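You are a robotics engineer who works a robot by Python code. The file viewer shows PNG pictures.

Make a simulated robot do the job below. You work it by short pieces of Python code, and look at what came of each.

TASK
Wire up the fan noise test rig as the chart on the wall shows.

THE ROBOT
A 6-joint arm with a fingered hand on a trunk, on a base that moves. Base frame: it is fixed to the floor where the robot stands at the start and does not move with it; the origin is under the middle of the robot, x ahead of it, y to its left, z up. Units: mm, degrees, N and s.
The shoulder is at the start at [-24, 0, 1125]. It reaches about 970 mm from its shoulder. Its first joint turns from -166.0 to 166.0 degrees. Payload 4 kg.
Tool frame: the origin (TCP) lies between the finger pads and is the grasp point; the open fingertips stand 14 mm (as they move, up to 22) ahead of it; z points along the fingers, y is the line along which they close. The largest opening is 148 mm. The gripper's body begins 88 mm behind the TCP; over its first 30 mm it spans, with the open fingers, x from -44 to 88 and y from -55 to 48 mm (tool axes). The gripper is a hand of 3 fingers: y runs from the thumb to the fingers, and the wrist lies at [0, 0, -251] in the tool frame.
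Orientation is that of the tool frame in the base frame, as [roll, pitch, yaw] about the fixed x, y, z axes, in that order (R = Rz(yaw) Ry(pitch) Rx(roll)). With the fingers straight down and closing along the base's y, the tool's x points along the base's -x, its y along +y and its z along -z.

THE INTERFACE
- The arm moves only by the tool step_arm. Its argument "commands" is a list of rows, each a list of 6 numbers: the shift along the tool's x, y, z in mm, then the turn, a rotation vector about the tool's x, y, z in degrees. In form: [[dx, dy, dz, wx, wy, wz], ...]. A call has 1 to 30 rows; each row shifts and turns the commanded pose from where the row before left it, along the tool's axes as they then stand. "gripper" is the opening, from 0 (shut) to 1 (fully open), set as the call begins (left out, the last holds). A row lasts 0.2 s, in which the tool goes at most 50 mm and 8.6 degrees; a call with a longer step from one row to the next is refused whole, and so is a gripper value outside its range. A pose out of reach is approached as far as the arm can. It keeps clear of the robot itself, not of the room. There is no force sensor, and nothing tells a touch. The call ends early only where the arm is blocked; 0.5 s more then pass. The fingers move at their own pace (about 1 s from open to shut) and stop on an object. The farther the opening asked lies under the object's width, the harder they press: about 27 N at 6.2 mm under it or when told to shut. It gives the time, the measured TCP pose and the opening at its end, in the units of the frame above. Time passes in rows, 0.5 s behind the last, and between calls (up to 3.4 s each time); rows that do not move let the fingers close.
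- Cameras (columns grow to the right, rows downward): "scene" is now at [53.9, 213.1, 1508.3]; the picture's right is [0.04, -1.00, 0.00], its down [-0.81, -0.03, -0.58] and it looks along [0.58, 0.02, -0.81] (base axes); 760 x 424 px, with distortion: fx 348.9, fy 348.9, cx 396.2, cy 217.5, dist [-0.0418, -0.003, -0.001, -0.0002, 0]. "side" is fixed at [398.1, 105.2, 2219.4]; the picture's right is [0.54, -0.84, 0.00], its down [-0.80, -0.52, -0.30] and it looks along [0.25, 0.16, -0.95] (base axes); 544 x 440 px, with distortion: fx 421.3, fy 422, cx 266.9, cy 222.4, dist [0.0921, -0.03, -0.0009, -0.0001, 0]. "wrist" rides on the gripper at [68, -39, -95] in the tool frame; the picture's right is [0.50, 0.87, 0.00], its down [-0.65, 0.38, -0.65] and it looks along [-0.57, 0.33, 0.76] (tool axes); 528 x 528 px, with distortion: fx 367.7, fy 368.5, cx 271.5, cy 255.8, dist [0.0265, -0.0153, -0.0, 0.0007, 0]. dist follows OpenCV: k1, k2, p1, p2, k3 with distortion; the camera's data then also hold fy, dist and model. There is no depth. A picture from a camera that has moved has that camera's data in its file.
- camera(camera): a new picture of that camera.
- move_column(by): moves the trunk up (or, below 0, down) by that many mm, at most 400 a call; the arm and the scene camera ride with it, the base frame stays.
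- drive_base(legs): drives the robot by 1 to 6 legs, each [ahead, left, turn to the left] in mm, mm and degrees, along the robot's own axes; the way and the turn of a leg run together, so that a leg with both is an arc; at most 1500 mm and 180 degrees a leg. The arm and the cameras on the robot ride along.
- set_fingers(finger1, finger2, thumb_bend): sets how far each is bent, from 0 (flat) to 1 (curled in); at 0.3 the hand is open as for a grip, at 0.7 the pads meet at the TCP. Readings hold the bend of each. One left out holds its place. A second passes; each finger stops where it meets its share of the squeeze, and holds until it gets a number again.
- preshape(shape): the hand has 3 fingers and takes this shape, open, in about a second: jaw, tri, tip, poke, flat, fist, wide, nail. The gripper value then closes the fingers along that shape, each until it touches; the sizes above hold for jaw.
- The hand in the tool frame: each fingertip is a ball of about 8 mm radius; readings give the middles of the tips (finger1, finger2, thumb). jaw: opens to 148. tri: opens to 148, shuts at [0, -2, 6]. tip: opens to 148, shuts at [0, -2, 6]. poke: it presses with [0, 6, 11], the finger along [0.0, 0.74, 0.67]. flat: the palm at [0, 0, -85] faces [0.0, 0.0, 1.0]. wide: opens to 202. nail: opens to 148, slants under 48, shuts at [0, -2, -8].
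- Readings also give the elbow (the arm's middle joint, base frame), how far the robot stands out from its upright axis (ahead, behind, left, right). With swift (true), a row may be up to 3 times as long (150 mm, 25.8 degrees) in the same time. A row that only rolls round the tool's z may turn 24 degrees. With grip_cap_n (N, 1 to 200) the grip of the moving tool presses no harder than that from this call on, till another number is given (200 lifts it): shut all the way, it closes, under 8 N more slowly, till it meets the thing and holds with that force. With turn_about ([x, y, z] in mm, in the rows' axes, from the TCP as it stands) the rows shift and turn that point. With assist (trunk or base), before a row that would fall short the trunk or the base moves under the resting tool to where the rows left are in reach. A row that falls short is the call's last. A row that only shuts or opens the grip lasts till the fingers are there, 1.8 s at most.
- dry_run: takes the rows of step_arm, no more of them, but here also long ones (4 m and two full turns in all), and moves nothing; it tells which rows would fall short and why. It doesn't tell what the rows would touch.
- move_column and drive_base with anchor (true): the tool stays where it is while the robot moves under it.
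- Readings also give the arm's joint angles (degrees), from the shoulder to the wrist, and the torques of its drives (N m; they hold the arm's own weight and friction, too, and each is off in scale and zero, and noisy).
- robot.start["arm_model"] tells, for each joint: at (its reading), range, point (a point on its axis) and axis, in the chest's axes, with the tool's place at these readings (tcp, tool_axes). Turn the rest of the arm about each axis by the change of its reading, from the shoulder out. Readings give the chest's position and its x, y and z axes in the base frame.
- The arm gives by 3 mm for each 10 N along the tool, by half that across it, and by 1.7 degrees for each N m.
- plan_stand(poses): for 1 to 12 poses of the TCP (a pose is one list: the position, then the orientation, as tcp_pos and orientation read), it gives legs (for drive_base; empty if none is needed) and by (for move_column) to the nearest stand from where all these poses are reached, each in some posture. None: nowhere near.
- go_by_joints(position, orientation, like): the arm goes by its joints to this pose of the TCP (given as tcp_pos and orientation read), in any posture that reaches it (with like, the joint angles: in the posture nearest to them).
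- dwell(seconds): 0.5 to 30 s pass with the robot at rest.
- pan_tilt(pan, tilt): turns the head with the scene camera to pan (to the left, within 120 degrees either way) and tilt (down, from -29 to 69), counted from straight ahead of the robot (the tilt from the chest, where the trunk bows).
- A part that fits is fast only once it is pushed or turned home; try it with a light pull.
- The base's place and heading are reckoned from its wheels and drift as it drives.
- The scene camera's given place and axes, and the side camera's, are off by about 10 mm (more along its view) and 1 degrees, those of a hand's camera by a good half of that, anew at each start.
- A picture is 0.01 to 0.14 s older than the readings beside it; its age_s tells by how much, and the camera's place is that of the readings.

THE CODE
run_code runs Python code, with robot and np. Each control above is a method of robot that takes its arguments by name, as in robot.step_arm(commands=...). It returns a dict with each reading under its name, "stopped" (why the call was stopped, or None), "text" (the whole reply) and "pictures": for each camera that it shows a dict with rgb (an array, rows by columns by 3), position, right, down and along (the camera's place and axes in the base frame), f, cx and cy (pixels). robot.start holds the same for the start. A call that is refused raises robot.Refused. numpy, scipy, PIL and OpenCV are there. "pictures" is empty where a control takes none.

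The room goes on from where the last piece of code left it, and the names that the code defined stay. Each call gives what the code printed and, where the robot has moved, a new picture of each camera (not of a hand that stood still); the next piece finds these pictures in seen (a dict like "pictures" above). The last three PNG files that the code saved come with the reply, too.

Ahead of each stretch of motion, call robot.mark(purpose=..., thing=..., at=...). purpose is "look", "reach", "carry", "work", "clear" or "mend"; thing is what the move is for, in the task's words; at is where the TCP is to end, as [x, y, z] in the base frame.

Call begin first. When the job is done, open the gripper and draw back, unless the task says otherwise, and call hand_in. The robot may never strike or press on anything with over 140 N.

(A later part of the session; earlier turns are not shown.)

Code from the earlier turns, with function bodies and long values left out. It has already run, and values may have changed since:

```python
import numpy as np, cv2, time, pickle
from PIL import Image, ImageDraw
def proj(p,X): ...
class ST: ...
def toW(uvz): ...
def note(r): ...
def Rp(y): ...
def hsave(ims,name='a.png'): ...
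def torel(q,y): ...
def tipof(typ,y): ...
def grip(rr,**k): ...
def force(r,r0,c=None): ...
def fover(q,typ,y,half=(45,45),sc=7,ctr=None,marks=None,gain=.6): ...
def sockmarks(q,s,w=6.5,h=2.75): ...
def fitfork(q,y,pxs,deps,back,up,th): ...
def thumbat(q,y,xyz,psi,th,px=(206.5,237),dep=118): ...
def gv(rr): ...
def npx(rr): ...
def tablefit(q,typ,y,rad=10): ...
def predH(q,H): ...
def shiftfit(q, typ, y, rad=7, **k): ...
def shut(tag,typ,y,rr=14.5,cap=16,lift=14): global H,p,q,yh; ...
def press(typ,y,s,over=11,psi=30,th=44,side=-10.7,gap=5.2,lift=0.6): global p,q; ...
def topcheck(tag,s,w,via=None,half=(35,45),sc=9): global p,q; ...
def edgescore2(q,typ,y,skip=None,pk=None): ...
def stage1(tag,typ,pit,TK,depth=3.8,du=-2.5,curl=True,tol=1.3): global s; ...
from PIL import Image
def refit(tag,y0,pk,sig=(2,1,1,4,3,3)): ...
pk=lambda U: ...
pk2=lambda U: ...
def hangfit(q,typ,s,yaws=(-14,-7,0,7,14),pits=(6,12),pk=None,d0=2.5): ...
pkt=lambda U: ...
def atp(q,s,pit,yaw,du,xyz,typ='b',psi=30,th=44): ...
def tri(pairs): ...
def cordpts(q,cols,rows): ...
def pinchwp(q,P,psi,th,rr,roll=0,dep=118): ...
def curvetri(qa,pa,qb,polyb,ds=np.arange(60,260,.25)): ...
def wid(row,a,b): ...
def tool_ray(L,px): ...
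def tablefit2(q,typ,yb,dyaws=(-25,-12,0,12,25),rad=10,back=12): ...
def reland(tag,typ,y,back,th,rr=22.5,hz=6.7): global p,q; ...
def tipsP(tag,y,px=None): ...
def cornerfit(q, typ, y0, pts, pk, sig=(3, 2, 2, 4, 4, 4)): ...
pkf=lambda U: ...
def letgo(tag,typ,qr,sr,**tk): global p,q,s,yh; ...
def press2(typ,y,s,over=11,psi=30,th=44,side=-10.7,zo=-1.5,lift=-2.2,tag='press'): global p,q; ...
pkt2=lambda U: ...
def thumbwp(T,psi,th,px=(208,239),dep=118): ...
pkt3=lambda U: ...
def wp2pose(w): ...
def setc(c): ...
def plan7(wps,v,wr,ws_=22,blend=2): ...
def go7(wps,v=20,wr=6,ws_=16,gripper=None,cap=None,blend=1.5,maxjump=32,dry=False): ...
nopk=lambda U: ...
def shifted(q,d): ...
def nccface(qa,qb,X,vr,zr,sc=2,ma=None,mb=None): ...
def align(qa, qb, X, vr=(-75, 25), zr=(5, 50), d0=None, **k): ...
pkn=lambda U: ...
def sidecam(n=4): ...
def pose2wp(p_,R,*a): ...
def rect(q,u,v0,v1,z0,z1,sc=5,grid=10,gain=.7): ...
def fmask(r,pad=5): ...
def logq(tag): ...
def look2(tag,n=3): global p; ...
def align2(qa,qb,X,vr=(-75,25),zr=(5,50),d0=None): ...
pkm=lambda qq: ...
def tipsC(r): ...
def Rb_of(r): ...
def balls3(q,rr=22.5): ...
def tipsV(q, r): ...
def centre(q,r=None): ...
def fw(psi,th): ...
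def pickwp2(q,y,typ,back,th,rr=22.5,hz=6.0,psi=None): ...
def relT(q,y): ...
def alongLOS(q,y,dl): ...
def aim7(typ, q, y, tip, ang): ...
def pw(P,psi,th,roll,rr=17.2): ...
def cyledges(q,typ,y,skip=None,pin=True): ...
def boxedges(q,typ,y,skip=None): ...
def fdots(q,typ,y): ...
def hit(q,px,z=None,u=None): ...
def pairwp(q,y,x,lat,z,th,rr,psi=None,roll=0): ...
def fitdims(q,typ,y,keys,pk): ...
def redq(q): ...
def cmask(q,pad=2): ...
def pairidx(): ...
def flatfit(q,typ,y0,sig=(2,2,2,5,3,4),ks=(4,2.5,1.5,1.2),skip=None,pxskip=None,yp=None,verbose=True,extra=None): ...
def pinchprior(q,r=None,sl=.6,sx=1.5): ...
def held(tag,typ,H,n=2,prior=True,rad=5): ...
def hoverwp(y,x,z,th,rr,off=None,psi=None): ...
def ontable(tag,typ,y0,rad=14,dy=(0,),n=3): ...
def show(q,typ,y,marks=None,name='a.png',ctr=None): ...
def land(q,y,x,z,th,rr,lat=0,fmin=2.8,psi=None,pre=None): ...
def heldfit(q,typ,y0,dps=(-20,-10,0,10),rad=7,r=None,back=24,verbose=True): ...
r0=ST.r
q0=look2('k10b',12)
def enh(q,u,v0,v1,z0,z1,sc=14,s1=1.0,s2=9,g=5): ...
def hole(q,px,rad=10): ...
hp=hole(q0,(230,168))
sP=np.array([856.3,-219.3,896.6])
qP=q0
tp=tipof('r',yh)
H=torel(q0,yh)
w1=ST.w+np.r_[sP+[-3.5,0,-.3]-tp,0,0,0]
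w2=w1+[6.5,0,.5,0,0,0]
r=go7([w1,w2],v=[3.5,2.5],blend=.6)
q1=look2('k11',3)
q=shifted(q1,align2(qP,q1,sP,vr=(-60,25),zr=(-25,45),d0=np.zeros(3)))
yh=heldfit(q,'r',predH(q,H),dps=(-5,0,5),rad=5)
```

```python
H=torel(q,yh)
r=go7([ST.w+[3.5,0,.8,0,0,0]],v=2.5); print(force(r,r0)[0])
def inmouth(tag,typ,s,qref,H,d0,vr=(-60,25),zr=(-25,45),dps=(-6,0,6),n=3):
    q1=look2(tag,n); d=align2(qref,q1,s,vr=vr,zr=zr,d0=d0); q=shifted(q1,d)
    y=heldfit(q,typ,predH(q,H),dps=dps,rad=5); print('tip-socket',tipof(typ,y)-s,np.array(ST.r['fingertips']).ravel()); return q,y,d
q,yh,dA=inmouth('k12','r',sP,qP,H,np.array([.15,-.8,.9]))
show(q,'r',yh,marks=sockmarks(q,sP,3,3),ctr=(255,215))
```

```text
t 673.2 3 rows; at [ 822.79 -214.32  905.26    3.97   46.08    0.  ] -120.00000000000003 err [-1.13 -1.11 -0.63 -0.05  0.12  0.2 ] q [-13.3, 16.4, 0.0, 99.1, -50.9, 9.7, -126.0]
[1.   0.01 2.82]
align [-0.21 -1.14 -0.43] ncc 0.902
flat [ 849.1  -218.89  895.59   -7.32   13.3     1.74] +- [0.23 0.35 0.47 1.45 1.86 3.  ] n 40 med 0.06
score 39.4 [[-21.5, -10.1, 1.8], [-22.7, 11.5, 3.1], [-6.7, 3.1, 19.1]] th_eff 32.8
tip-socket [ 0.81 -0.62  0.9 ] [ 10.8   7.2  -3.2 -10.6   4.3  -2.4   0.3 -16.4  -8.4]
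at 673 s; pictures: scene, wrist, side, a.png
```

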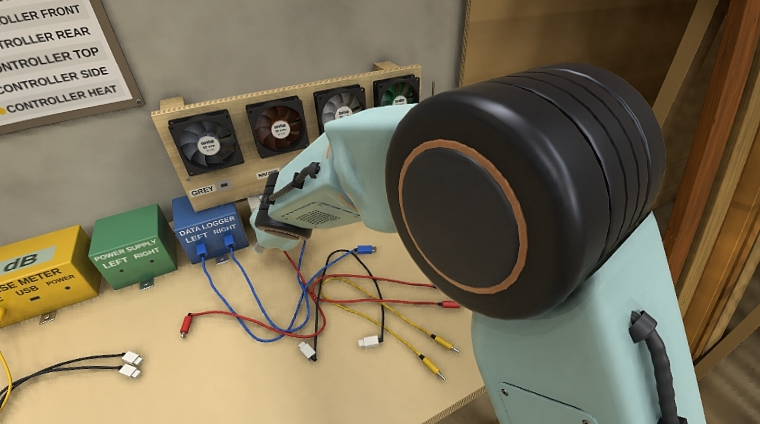

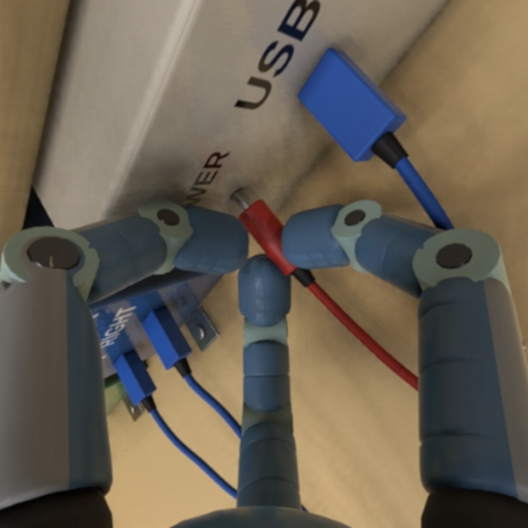

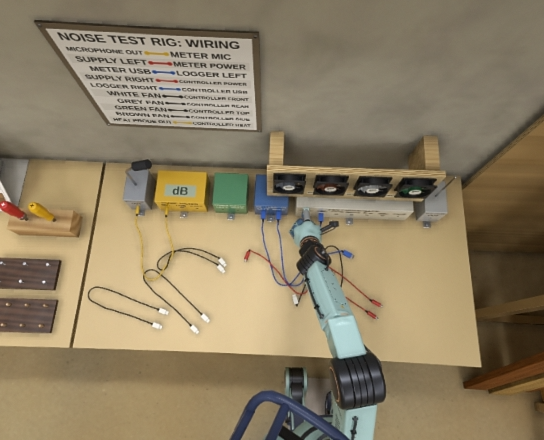

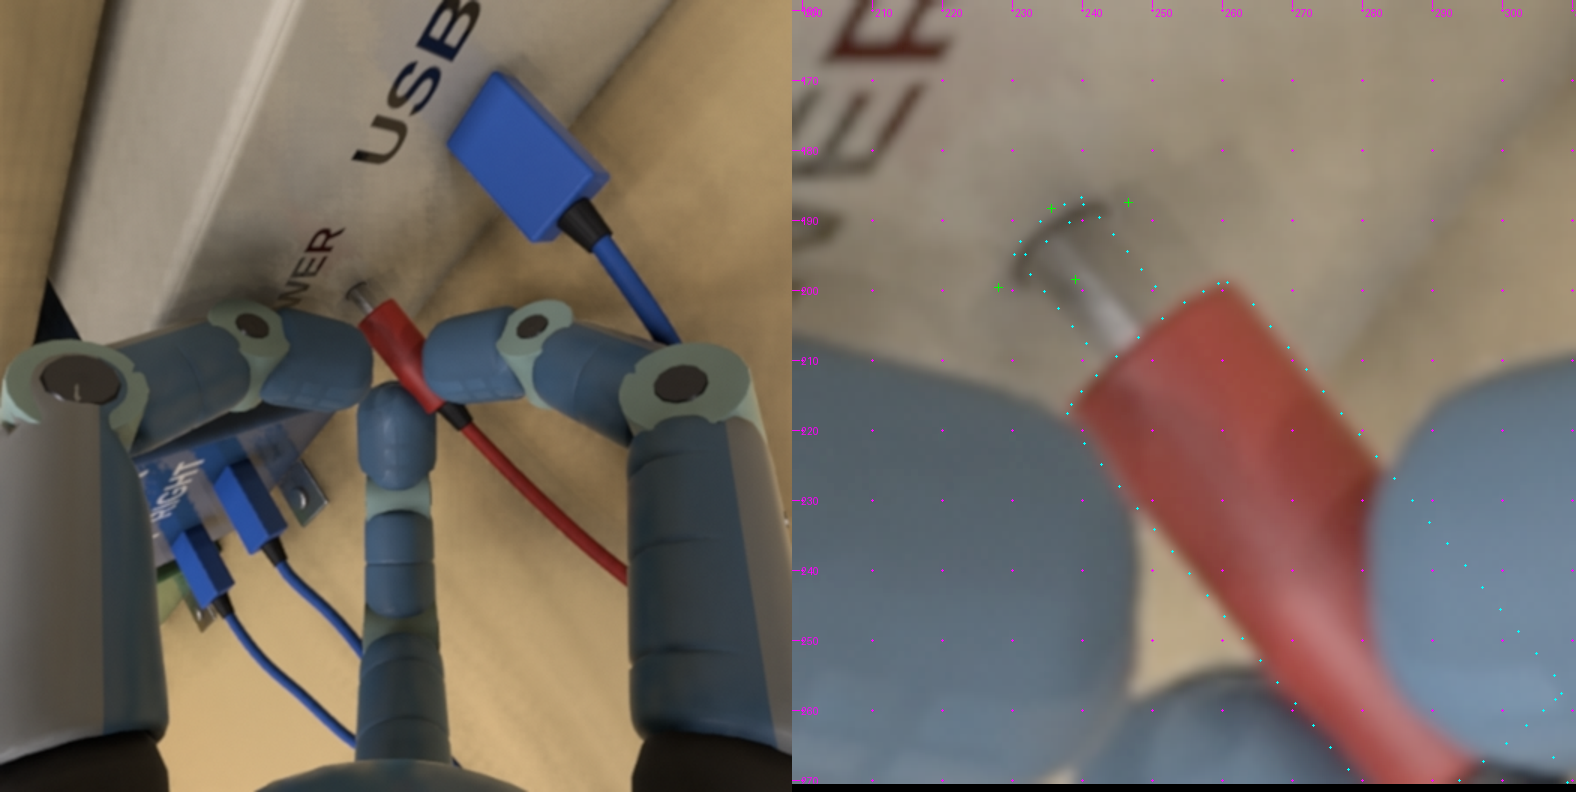

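```python
H=torel(q,yh)
r=go7([ST.w+[1.6,-3.0,5.8,0,0,0]],v=2.2); print(force(r,r0)[0])
q,yh,dA=inmouth('k13','r',sP,qP,H,dA,dps=(-16,-10,-4))
show(q,'r',yh,marks=sockmarks(q,sP,3,3),ctr=(260,220))
```

```text
t 674.5 5 rows; at [ 824.39 -217.32  911.06    3.97   46.08    0.  ] -120.00000000000003 err [-2.47 -0.6   0.67 -0.05  0.12  0.2 ] q [-12.9, 16.0, 0.0, 98.6, -46.0, 9.9, -131.2]
[ 2.73 -0.62  2.73]
align [ 0.35 -0.42 -0.74] ncc 0.896
flat [ 849.52 -219.64  896.85   -2.71    4.53    1.74] +- [0.24 0.49 0.67 1.52 2.08 3.  ] n 48 med 0.08
score 40.4 [[-21.1, -11.6, 3.0], [-19.4, 10.6, 3.0], [-9.6, 2.1, 22.2]] th_eff 41.6
tip-socket [ 1.49 -0.73  0.91] [ 12.    7.3  -3.4  -9.9   3.9  -0.9   0.  -15.3  -9.3]
at 675 s; pictures: scene, wrist, side, a.png
```

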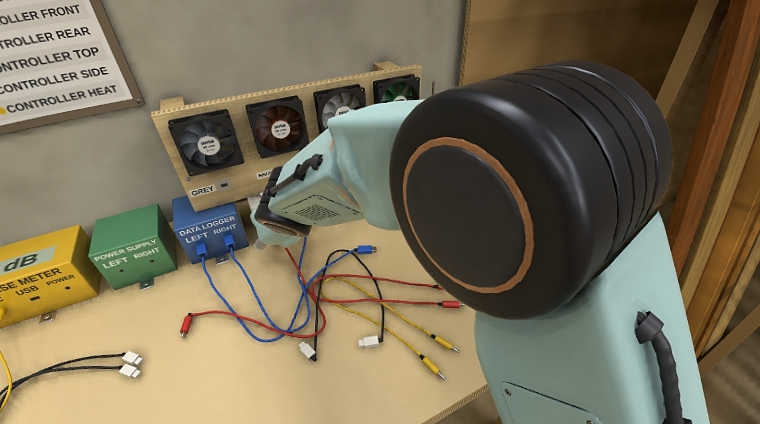

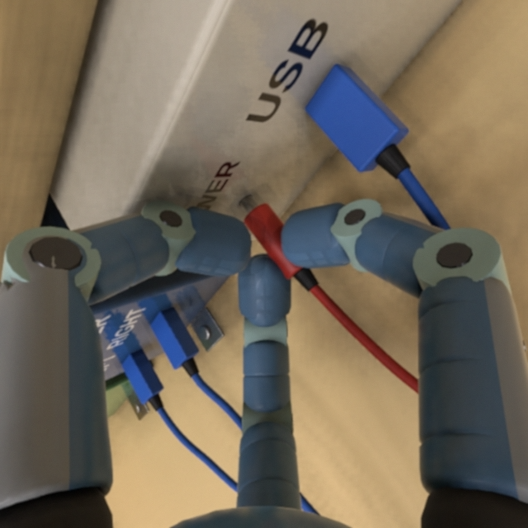

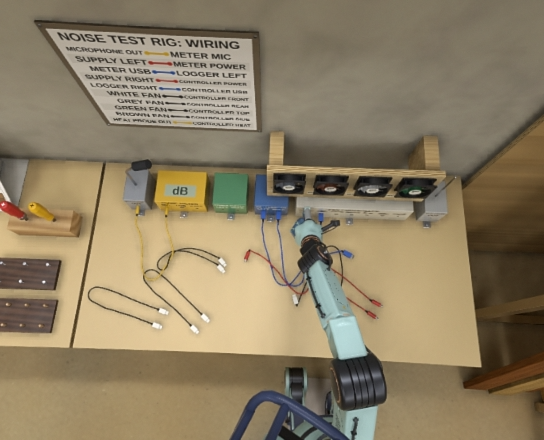

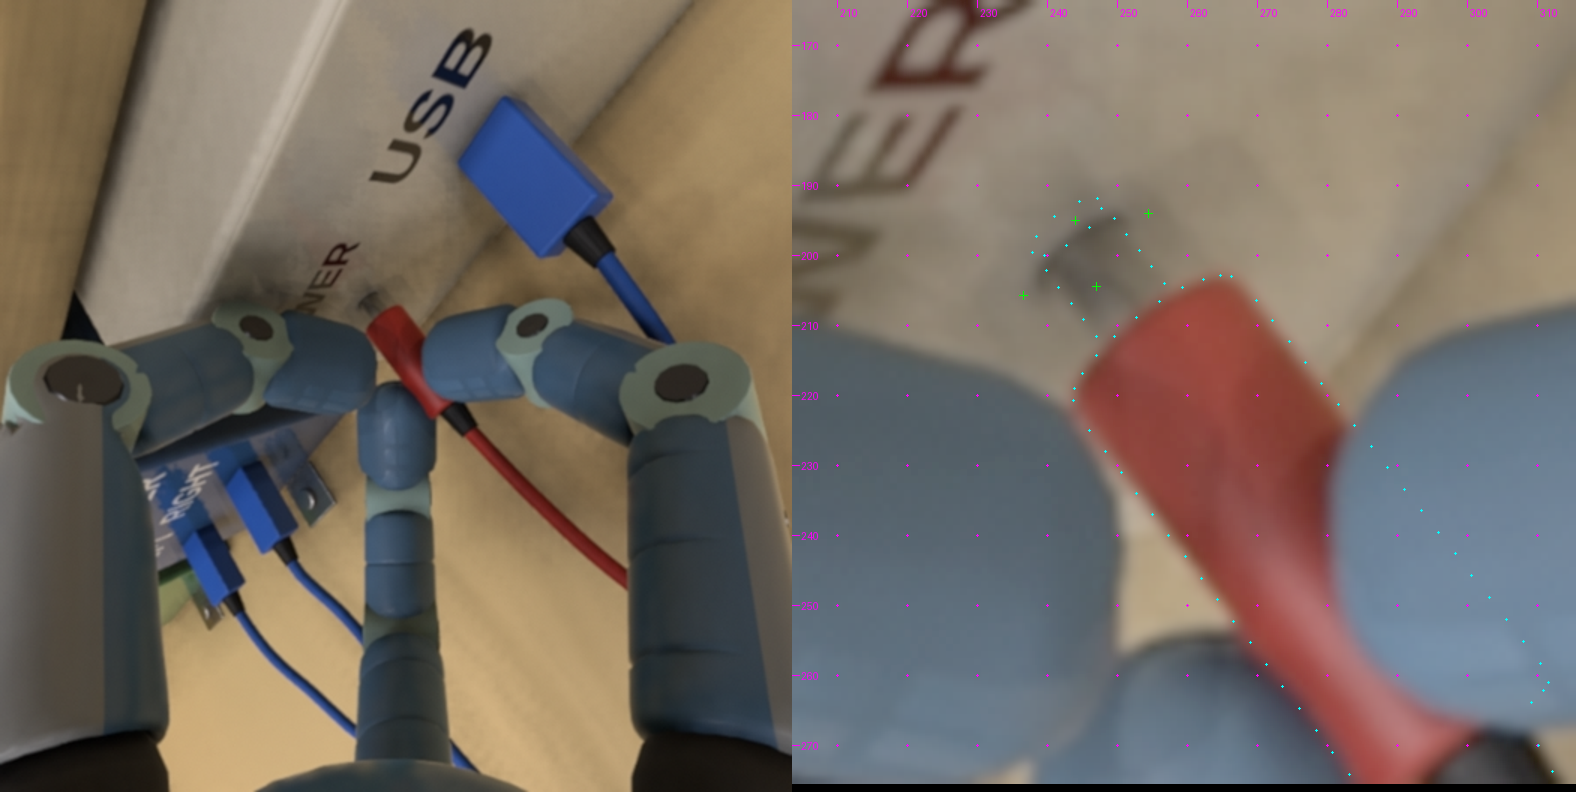

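```python
H=torel(q,yh)
wd=aim7('r',q,yh,np.array([828,-221,857.6+5.85-.6]),(-3,-2,0)); wd[3]=0; wd[5]=0; print(wd)
robot.mark(purpose='mend',thing='red cable plug',at=list(toW(wd[:3])))
path=[ST.w+[-11,0,0,0,0,0],wd+[2,0,14,0,2,0],wd]
go7(path,v=[6,10,5],dry=True)
r=go7(path,v=[6,10,5]); print(force(r,r0)[0])
q1=look2('k14',2); y_=heldfit(q1,'r',predH(q1,H),dps=(-5,0,5),rad=5); show(q1,'r',y_,ctr=(260,225))
```

```text
[ 795.82 -217.86  879.65    0.     39.4     0.  ]
dry 8 0.0 2.7 [[-13, 16, 99, -46, 10, -132], [-13, 15, 100, -48, 10, -129], [-14, 15, 100, -48, 11, -128], [-14, 15, 100, -46, 14, -128], [-15, 16, 100, -45, 15, -129], [-15, 16, 100, -43, 16, -130], [-14, 16, 100, -42, 16, -131], [-14, 17, 100, -41, 16, -132]] [ -14.   17.    0.  100.  -41.   16. -132.]
t 676.4 8 rows; at [ 795.82 -217.86  879.65    0.     39.4     0.  ] -120.00000000000003 err [-0.76 -0.1   0.82 -0.08  0.2  -0.1 ] q [-14.4, 16.3, 0.0, 100.4, -42.1, 15.8, -131.1]
[-2.07  0.32  0.22]
flat [ 821.54 -223.91  866.1    -6.75    1.86    0.69] +- [0.25 0.55 0.84 1.4  2.05 3.  ] n 44 med 0.05
score 36.8 [[-20.8, -11.2, 3.7], [-19.3, 11.2, 4.1], [-6.9, 2.3, 20.0]] th_eff 37.5
at 677 s; pictures: scene, wrist, side, a.png
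```

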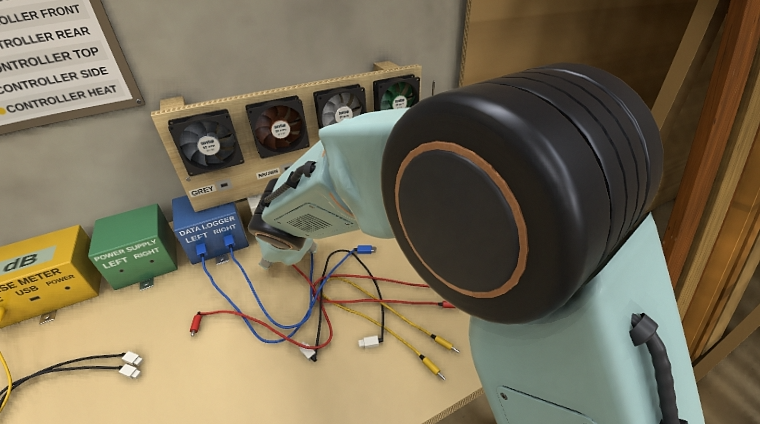

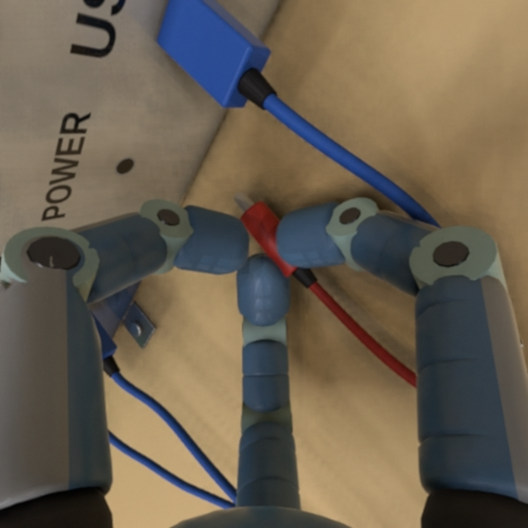

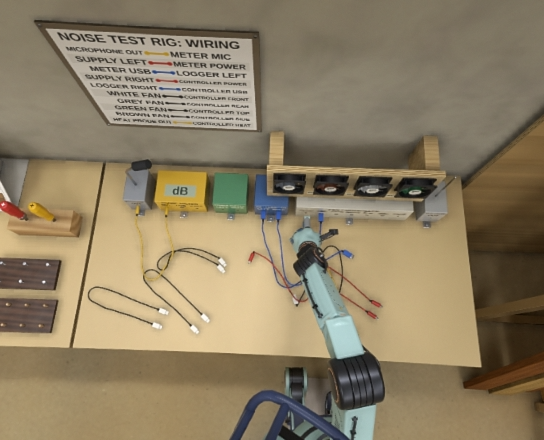

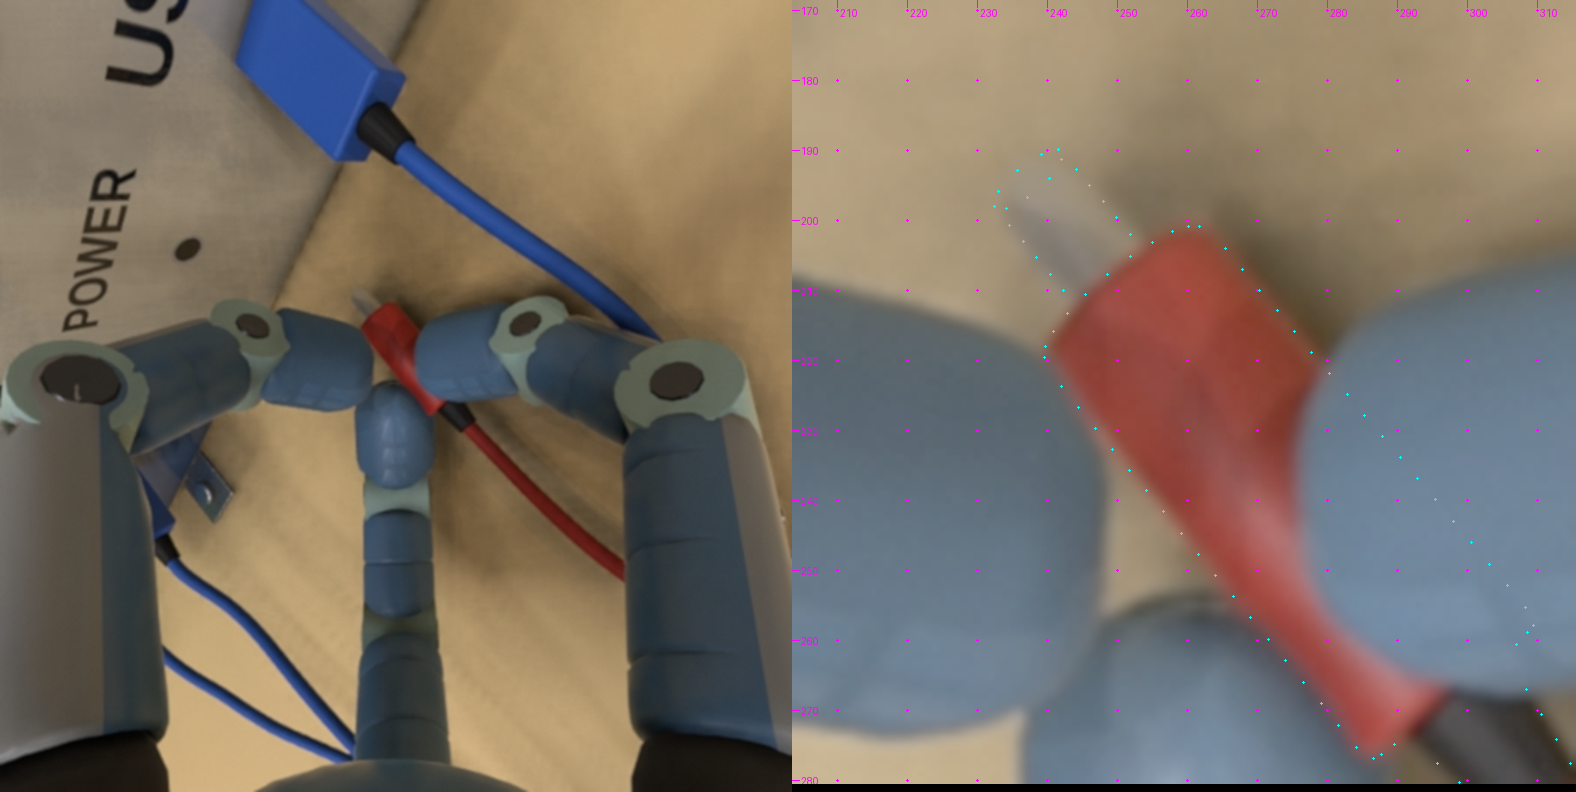

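```python
r=go7([ST.w+[0,0,-2.5,0,0,0]],v=4)
r=grip(16.5); print(np.array(r['fingertips']).ravel()); rA=ST.r
qa,ya=ontable('k15','r',np.r_[y_[:2],864,y_[3],0,0],rad=10,dy=(-8,0,8)); show(qa,'r',ya,ctr=(260,225))
```

```text
t 680.2 2 rows; at [ 795.82 -217.86  877.15    0.     39.4     0.  ] -120.00000000000003 err [-0.12 -1.18  0.42 -0.08  0.2  -0.1 ] q [-14.4, 16.5, 0.0, 100.5, -43.0, 15.6, -130.3]
t 680.9 [ -8.92  15.54  -9.7   17.52   1.55 -11.    -8.19 -13.98  -7.4 ]
[ 15.5   9.   -9.7 -14.4  10.1 -11.    0.1 -16.2  -7.4]
flat [ 820.5  -218.61  863.1     4.67   -0.02    0.  ] +- [0.22 0.36 0.55 0.42 0.49 1.  ] n 44 med 0.10
tips in plug frame [[-28.6, -13.5, 5.0], [-27.8, 16.4, 5.3], [-6.5, 0.1, 19.3]]
at 681 s; pictures: scene, wrist, side, a.png
```

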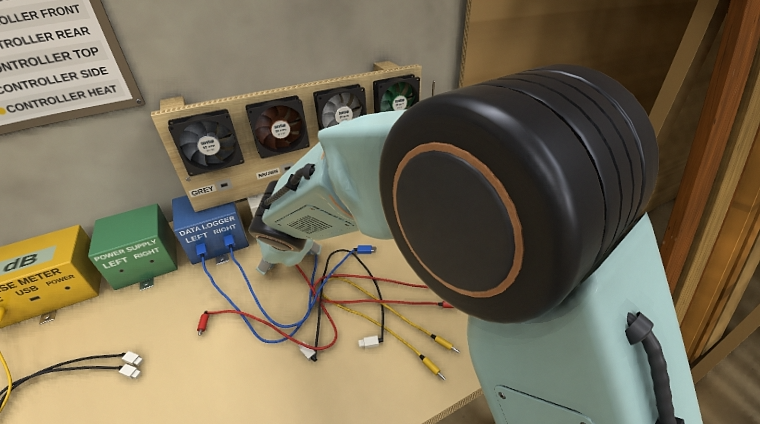

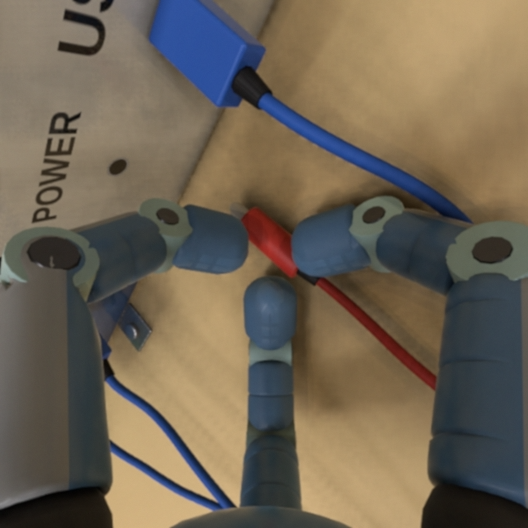

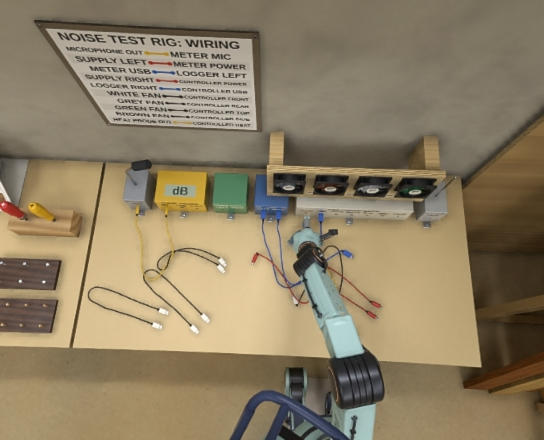

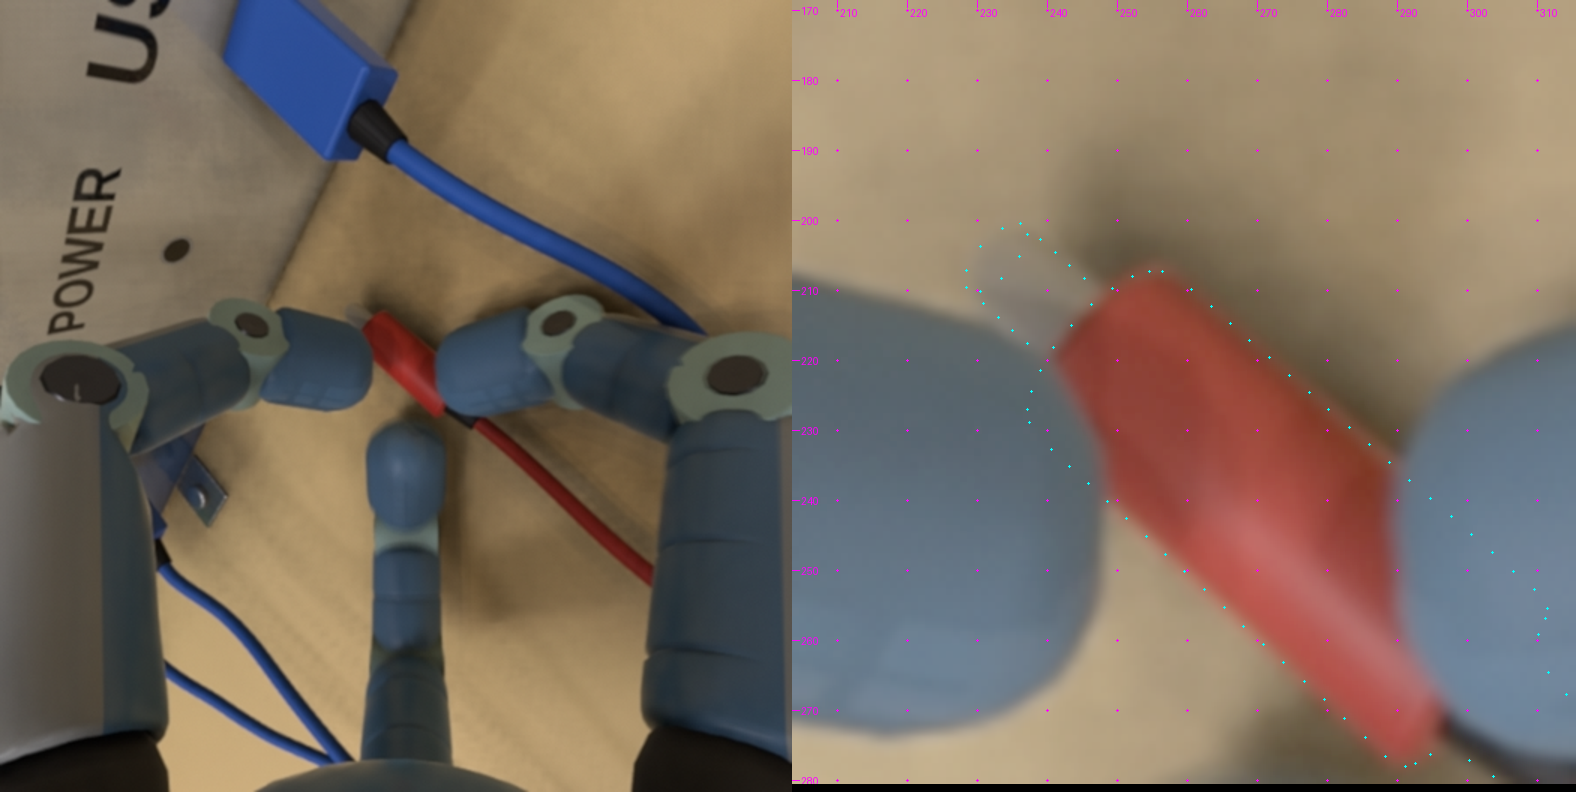

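```python
def landb(q,y,x,z,th,rr,lat=0,fmin=4,psi=None,rA=None,up=3):
    rA=rA or ST.r; w5=pairwp(q,y,x,lat,z,th,rr,psi=psi)
    robot.mark(purpose='reach',thing=ST.thing,at=list(toW(w5[:3])))
    r=go7([w5+[0,0,up+2,0,0,0],w5],v=[6,3.5],wr=3,blend=.6); F=force(r,rA)[0]; print(F,np.array(r['fingertips']).ravel())
    for k in range(3):
        if F[2]<-fmin: break
        r=go7([ST.w+[0,0,-1.6,0,0,0]],v=4); F=force(r,rA)[0]; print(F)
    return rA
landb(qa,ya,-35.5,-2,34,16.5,rA=rA,psi=3)
qb,yb=ontable('k16','r',ya,rad=5); Hb=torel(qb,yb)
show(qb,'r',yb,ctr=(260,225))
```

```text
t 682.6 5 rows; at [ 786.65 -220.06  870.34    3.     34.      0.  ] -120.00000000000003 err [-1.49 -1.76  3.09 -0.28  0.    0.1 ] q [-13.1, 16.7, 0.0, 98.3, -20.9, 20.0, -154.6]
[ 0.69  0.95 -6.68] [ 14.2   7.2  -7.4 -14.2   6.8  -9.2  -0.2 -16.8  -7.5]
flat [ 819.68 -218.6   862.87    5.55   -0.08    0.  ] +- [0.19 0.35 0.51 0.4  0.49 1.  ] n 45 med 0.06
tips in plug frame [[-36.0, -13.2, 0.3], [-35.3, 15.2, 2.1], [-15.5, 0.2, 13.9]]
at 683 s; pictures: scene, wrist, side, a.png
```

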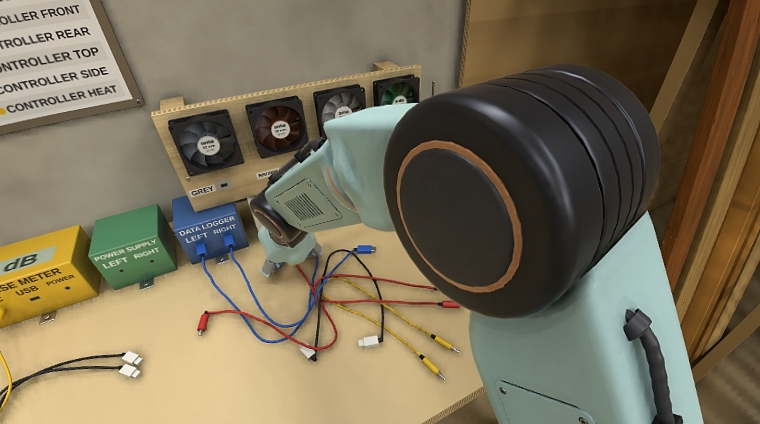

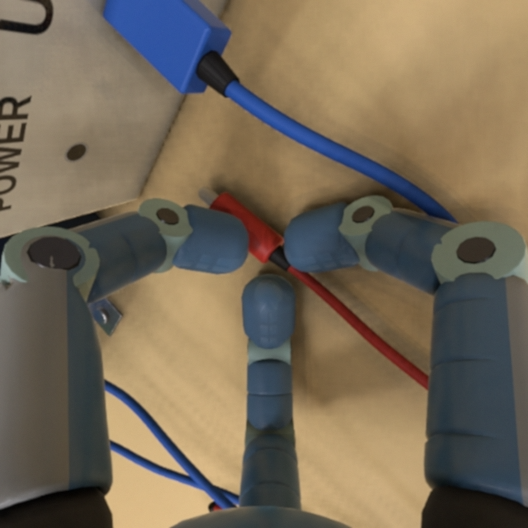

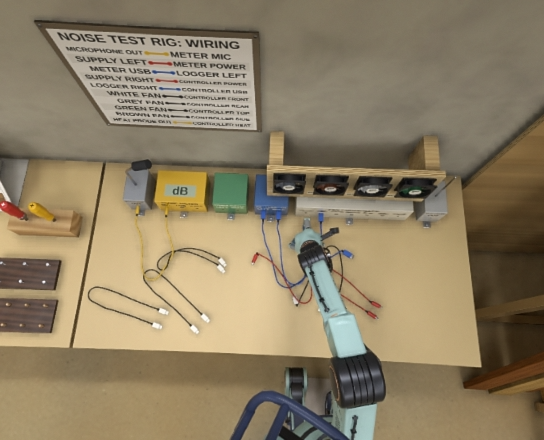

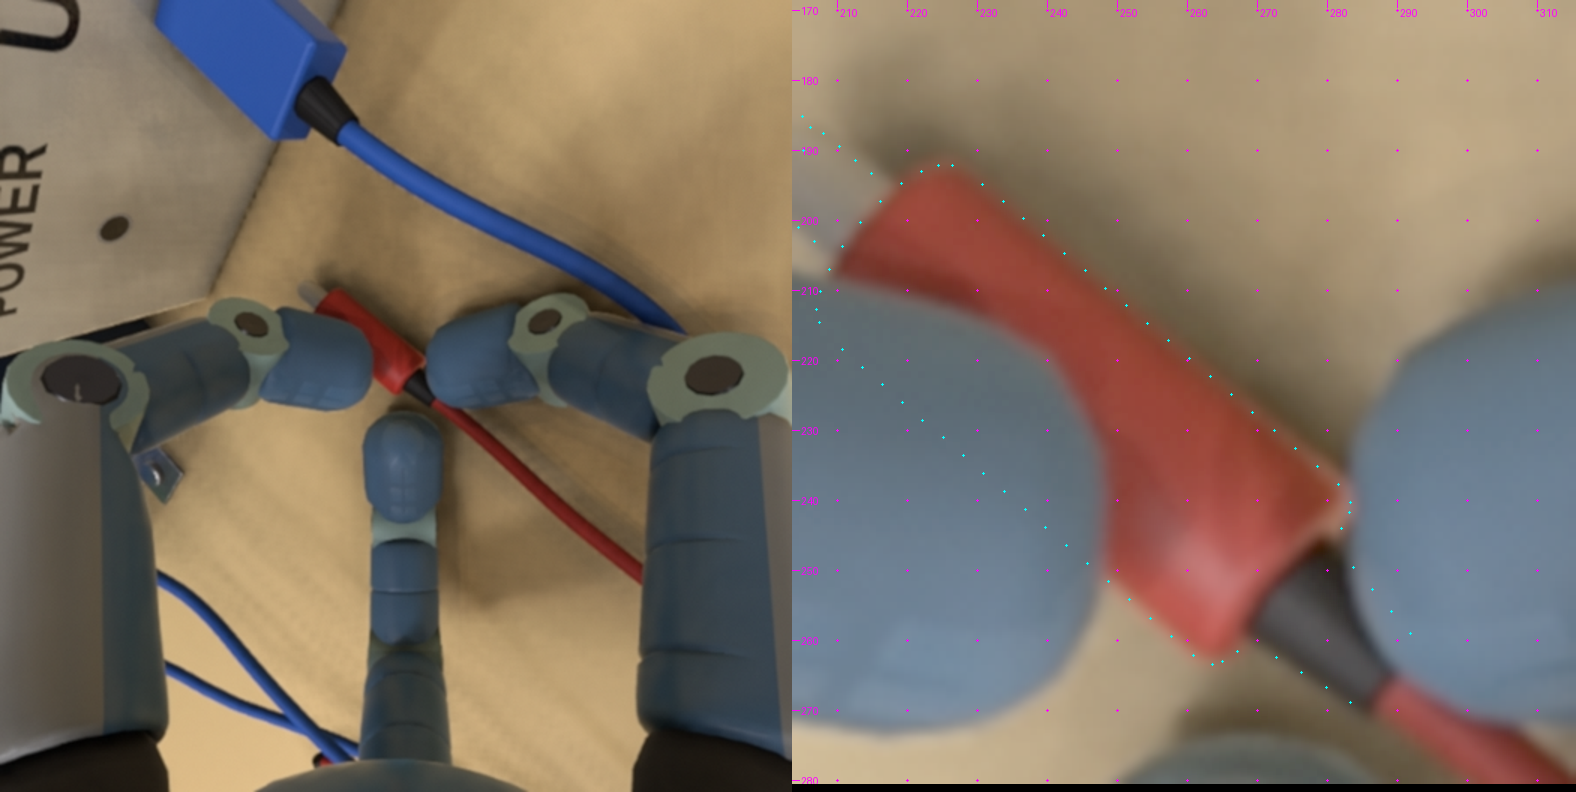

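```python
r=robot.set_fingers(finger1=.82,finger2=.82); note(r); print(r['bend'],np.array(r['fingertips']).ravel(),force(r,rA)[0])
qc0=look2('k17',2); yc0=heldfit(qc0,'r',predH(qc0,Hb),dps=(-4,0,4),rad=9,back=33)
robot.mark(purpose='carry',thing='red plug to CONTROLLER POWER',at=list(toW(sP+[-40,0,10])))
r=go7([ST.w+[0,0,10,0,1,0],ST.w+[4,1,24,-1,4,0]],v=7); print(np.array(r['fingertips']).ravel())
qc=look2('k18',3); yh=heldfit(qc,'r',predH(qc,torel(qc0,yc0)),dps=(-16,-8,0,8),rad=8,back=33)
hsave([fover(qc0,'r',yc0,half=(60,60),sc=7,ctr=(250,225)),fover(qc,'r',yh,half=(60,60),sc=7,ctr=(250,225))],'a.png')
```

```text
[0.73, 0.73, 0.59] [ 10.4   4.1  -5.6  -8.7   3.3  -6.1   0.1 -16.5  -7.5] [ 3.14  0.2  -5.53]
flat [ 823.18 -220.64  864.17    3.61    2.28   -0.15] +- [0.19 0.49 0.72 1.29 1.94 3.  ] n 36 med 0.04
score 36.5 [[-34.2, -9.7, -0.6], [-33.5, 9.4, 0.3], [-17.5, 0.3, 11.9]] th_eff 31.7
t 685.0 5 rows; at [ 790.65 -219.06  894.34    2.     38.      0.  ] -120.00000000000003 err [-0.62  0.15  0.77  0.12  0.    0.1 ] q [-13.6, 14.7, 0.0, 99.7, -28.4, 17.5, -146.8]
[  8.4   3.3  -1.2  -6.5   2.2  -0.9   0.1 -16.5  -7.5]
flat [ 832.25 -221.3   875.69   -0.2    -3.84   -0.04] +- [0.35 0.51 0.77 1.22 1.8  3.  ] n 40 med 0.02
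score 38.9 [[-34.4, -7.6, 2.4], [-34.0, 7.3, 2.9], [-24.2, 1.1, 20.3]] th_eff 41.8
at 685 s; pictures: scene, wrist, side, a.png
```

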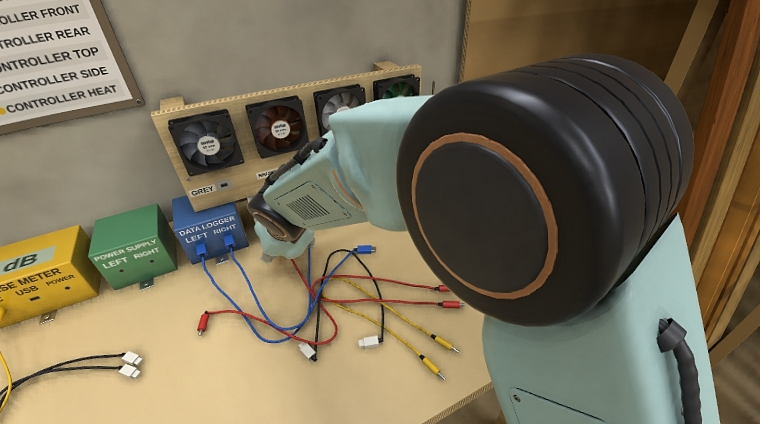

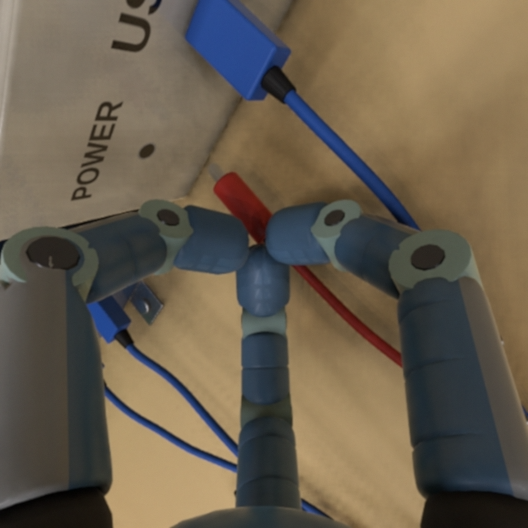

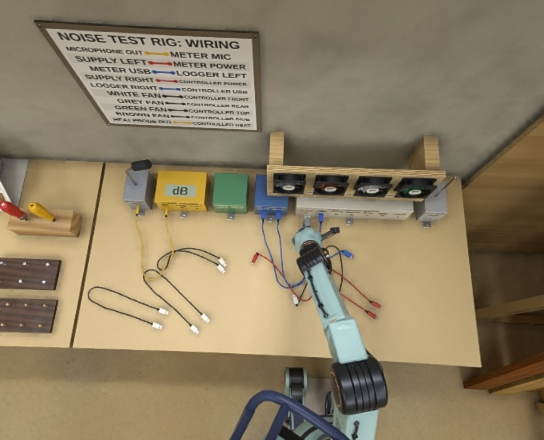

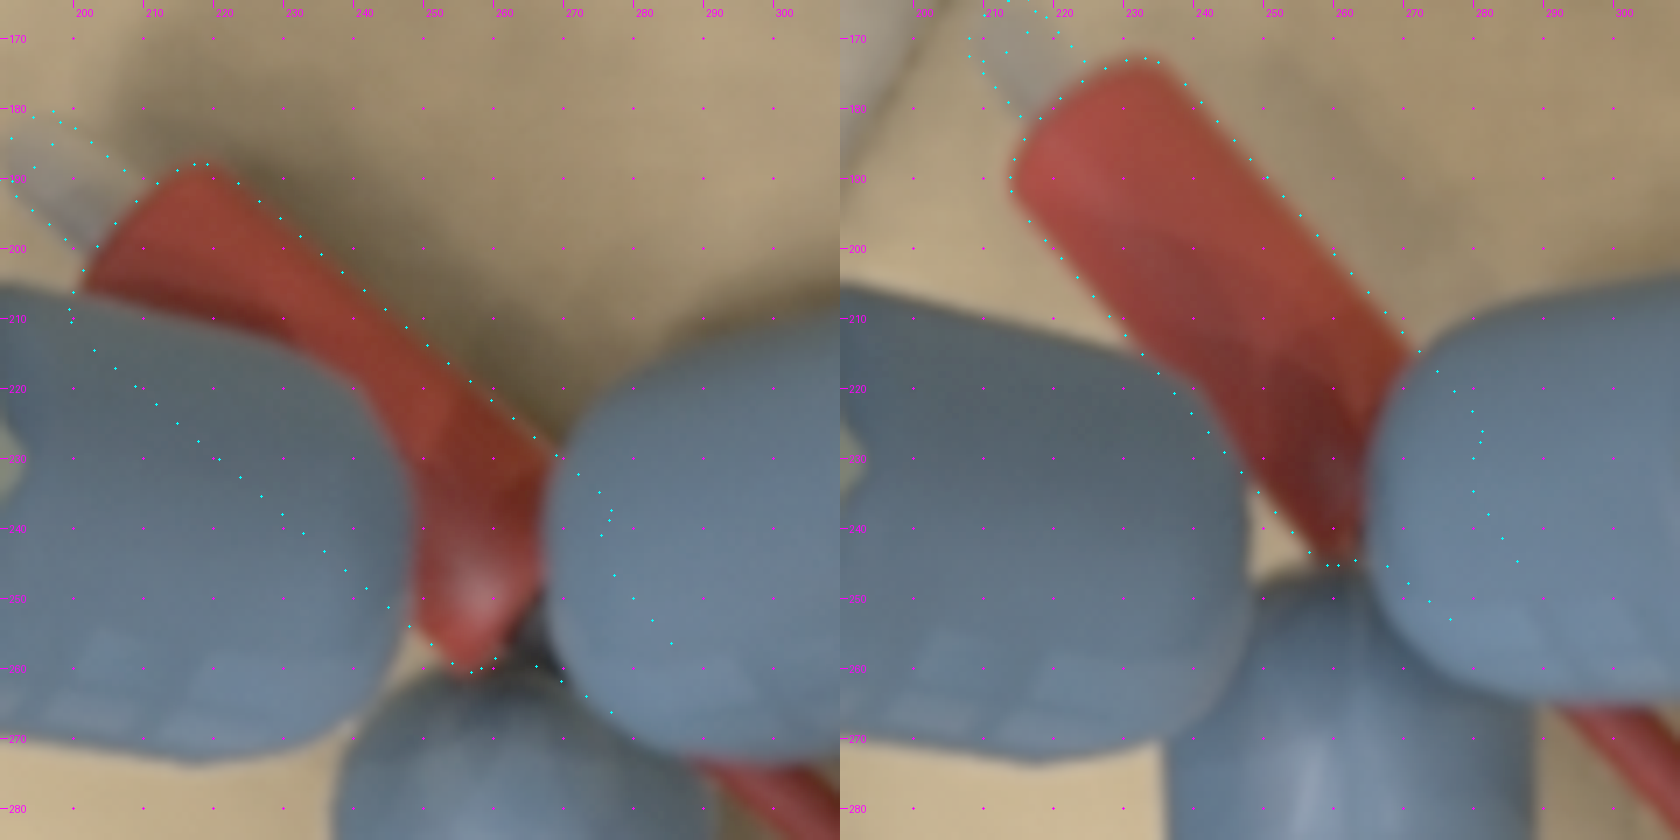

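```python
H=torel(qc,yh)
wa=aim7('r',qc,yh,sP+[-4.5,0,0],(-.6,.5,0)); wa[5]=0; print(wa)
robot.mark(purpose='carry',thing='red plug to CONTROLLER POWER',at=list(toW(wa[:3])))
r=go7([wa+[-5,0,-3,0,0,0],wa],v=[7,4]); r0=r
q,yh,dA=inmouth('k19','r',sP,qP,H,np.zeros(3))
show(q,'r',yh,marks=sockmarks(q,sP,3,3),ctr=(245,200))
```

```text
[ 801.09 -216.72  912.41    1.6    42.34    0.  ]
t 686.6 5 rows; at [ 801.09 -216.72  912.41    1.6    42.34    0.  ] -120.00000000000003 err [-1.04 -0.73  0.49  0.02  0.16  0.  ] q [-14.3, 13.9, 0.0, 99.8, -39.2, 15.3, -135.7]
align [ 1.48 -0.47  0.68] ncc 0.938
flat [ 844.17 -220.37  899.76   -3.06    3.61   -0.03] +- [0.48 0.6  0.88 1.38 1.98 3.  ] n 41 med 0.06
score 42.5 [[-34.0, -7.6, 3.0], [-32.3, 7.1, 3.0], [-23.2, 1.5, 20.4]] th_eff 38.7
tip-socket [-3.86 -1.51  3.68] [  8.4   3.3  -1.2  -6.2   1.1   0.7   0.1 -16.5  -7.5]
at 687 s; pictures: scene, wrist, side, a.png
```

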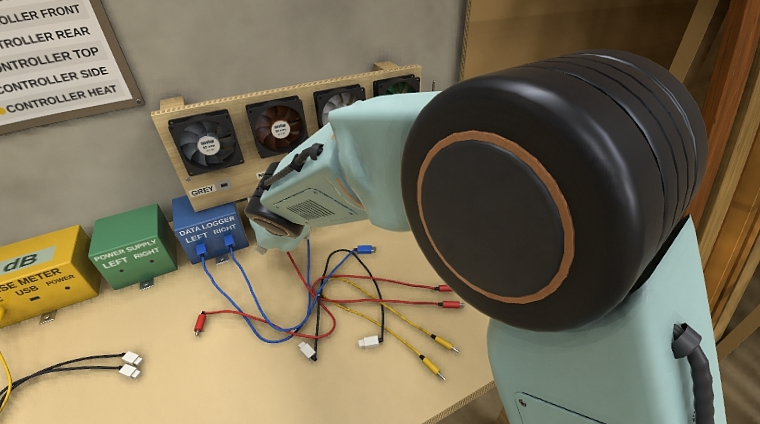

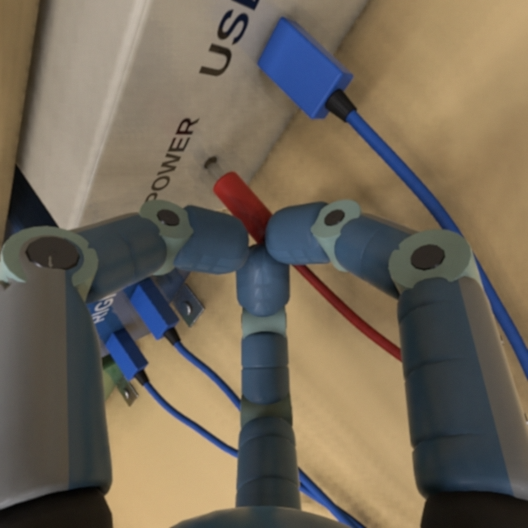

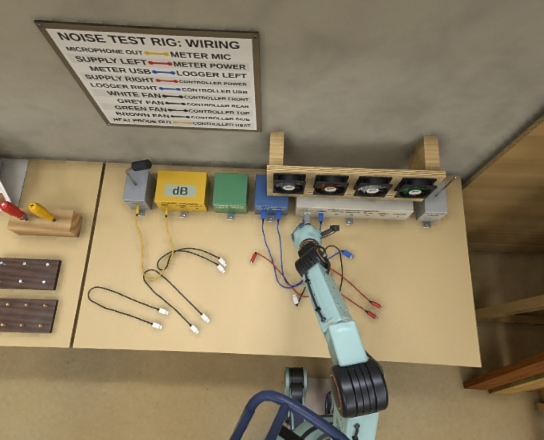

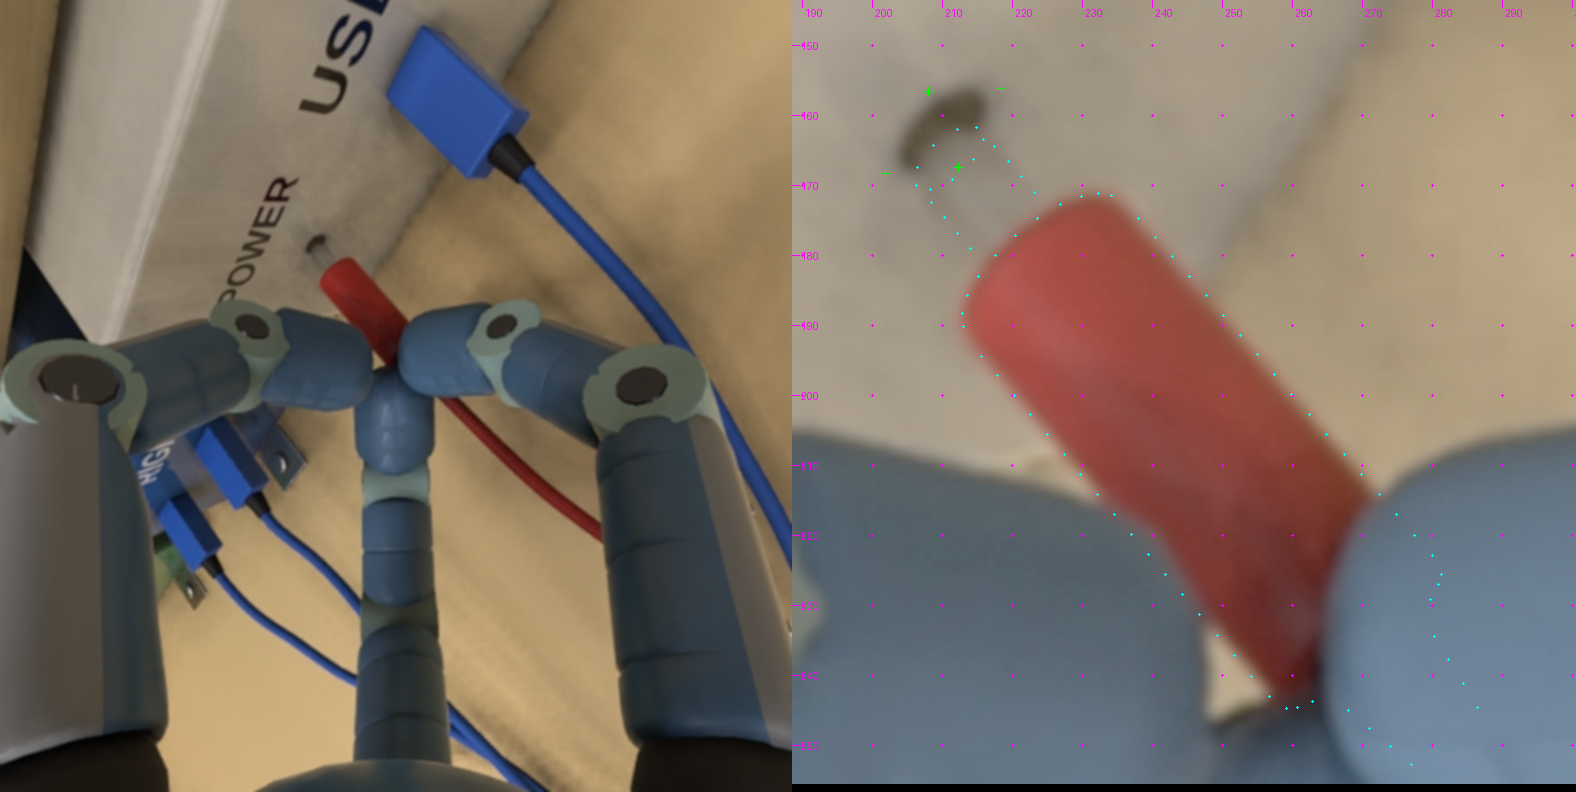

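```python
H=torel(q,yh); w1=ST.w+[1,.6,-2.2,0,0,0]; w2=w1+[5.5,0,.2,0,0,0]
robot.mark(purpose='work',thing='red plug into CONTROLLER POWER',at=list(toW(w2[:3]+[8,0,0])))
r=go7([w1,w2],v=[2,2.5],blend=.5); print(force(r,r0)[0])
q,yh,dA=inmouth('k20','r',sP,qP,H,dA)
show(q,'r',yh,marks=sockmarks(q,sP,3,3),ctr=(245,200))
```

```text
t 688.1 5 rows; at [ 807.59 -216.12  910.41    1.6    42.34    0.  ] -120.00000000000003 err [-0.02 -0.67 -0.49 -0.08 -0.14  0.1 ] q [-14.2, 14.8, 0.0, 98.7, -38.5, 15.4, -136.5]
[ 1.88 -0.03  1.65]
align [ 0.49 -0.49  0.65] ncc 0.919
flat [ 849.56 -218.9   895.95   -0.67    2.49   -0.01] +- [0.32 0.41 0.6  1.16 1.75 3.  ] n 40 med 0.05
score 41.8 [[-35.7, -8.4, 2.0], [-34.4, 7.7, 2.7], [-23.9, 1.4, 20.8]] th_eff 39.9
tip-socket [ 1.55  0.3  -0.29] [  9.5   4.8  -0.8  -6.5   2.9  -0.1   0.1 -16.5  -7.5]
at 688 s; pictures: scene, wrist, side, a.png
```

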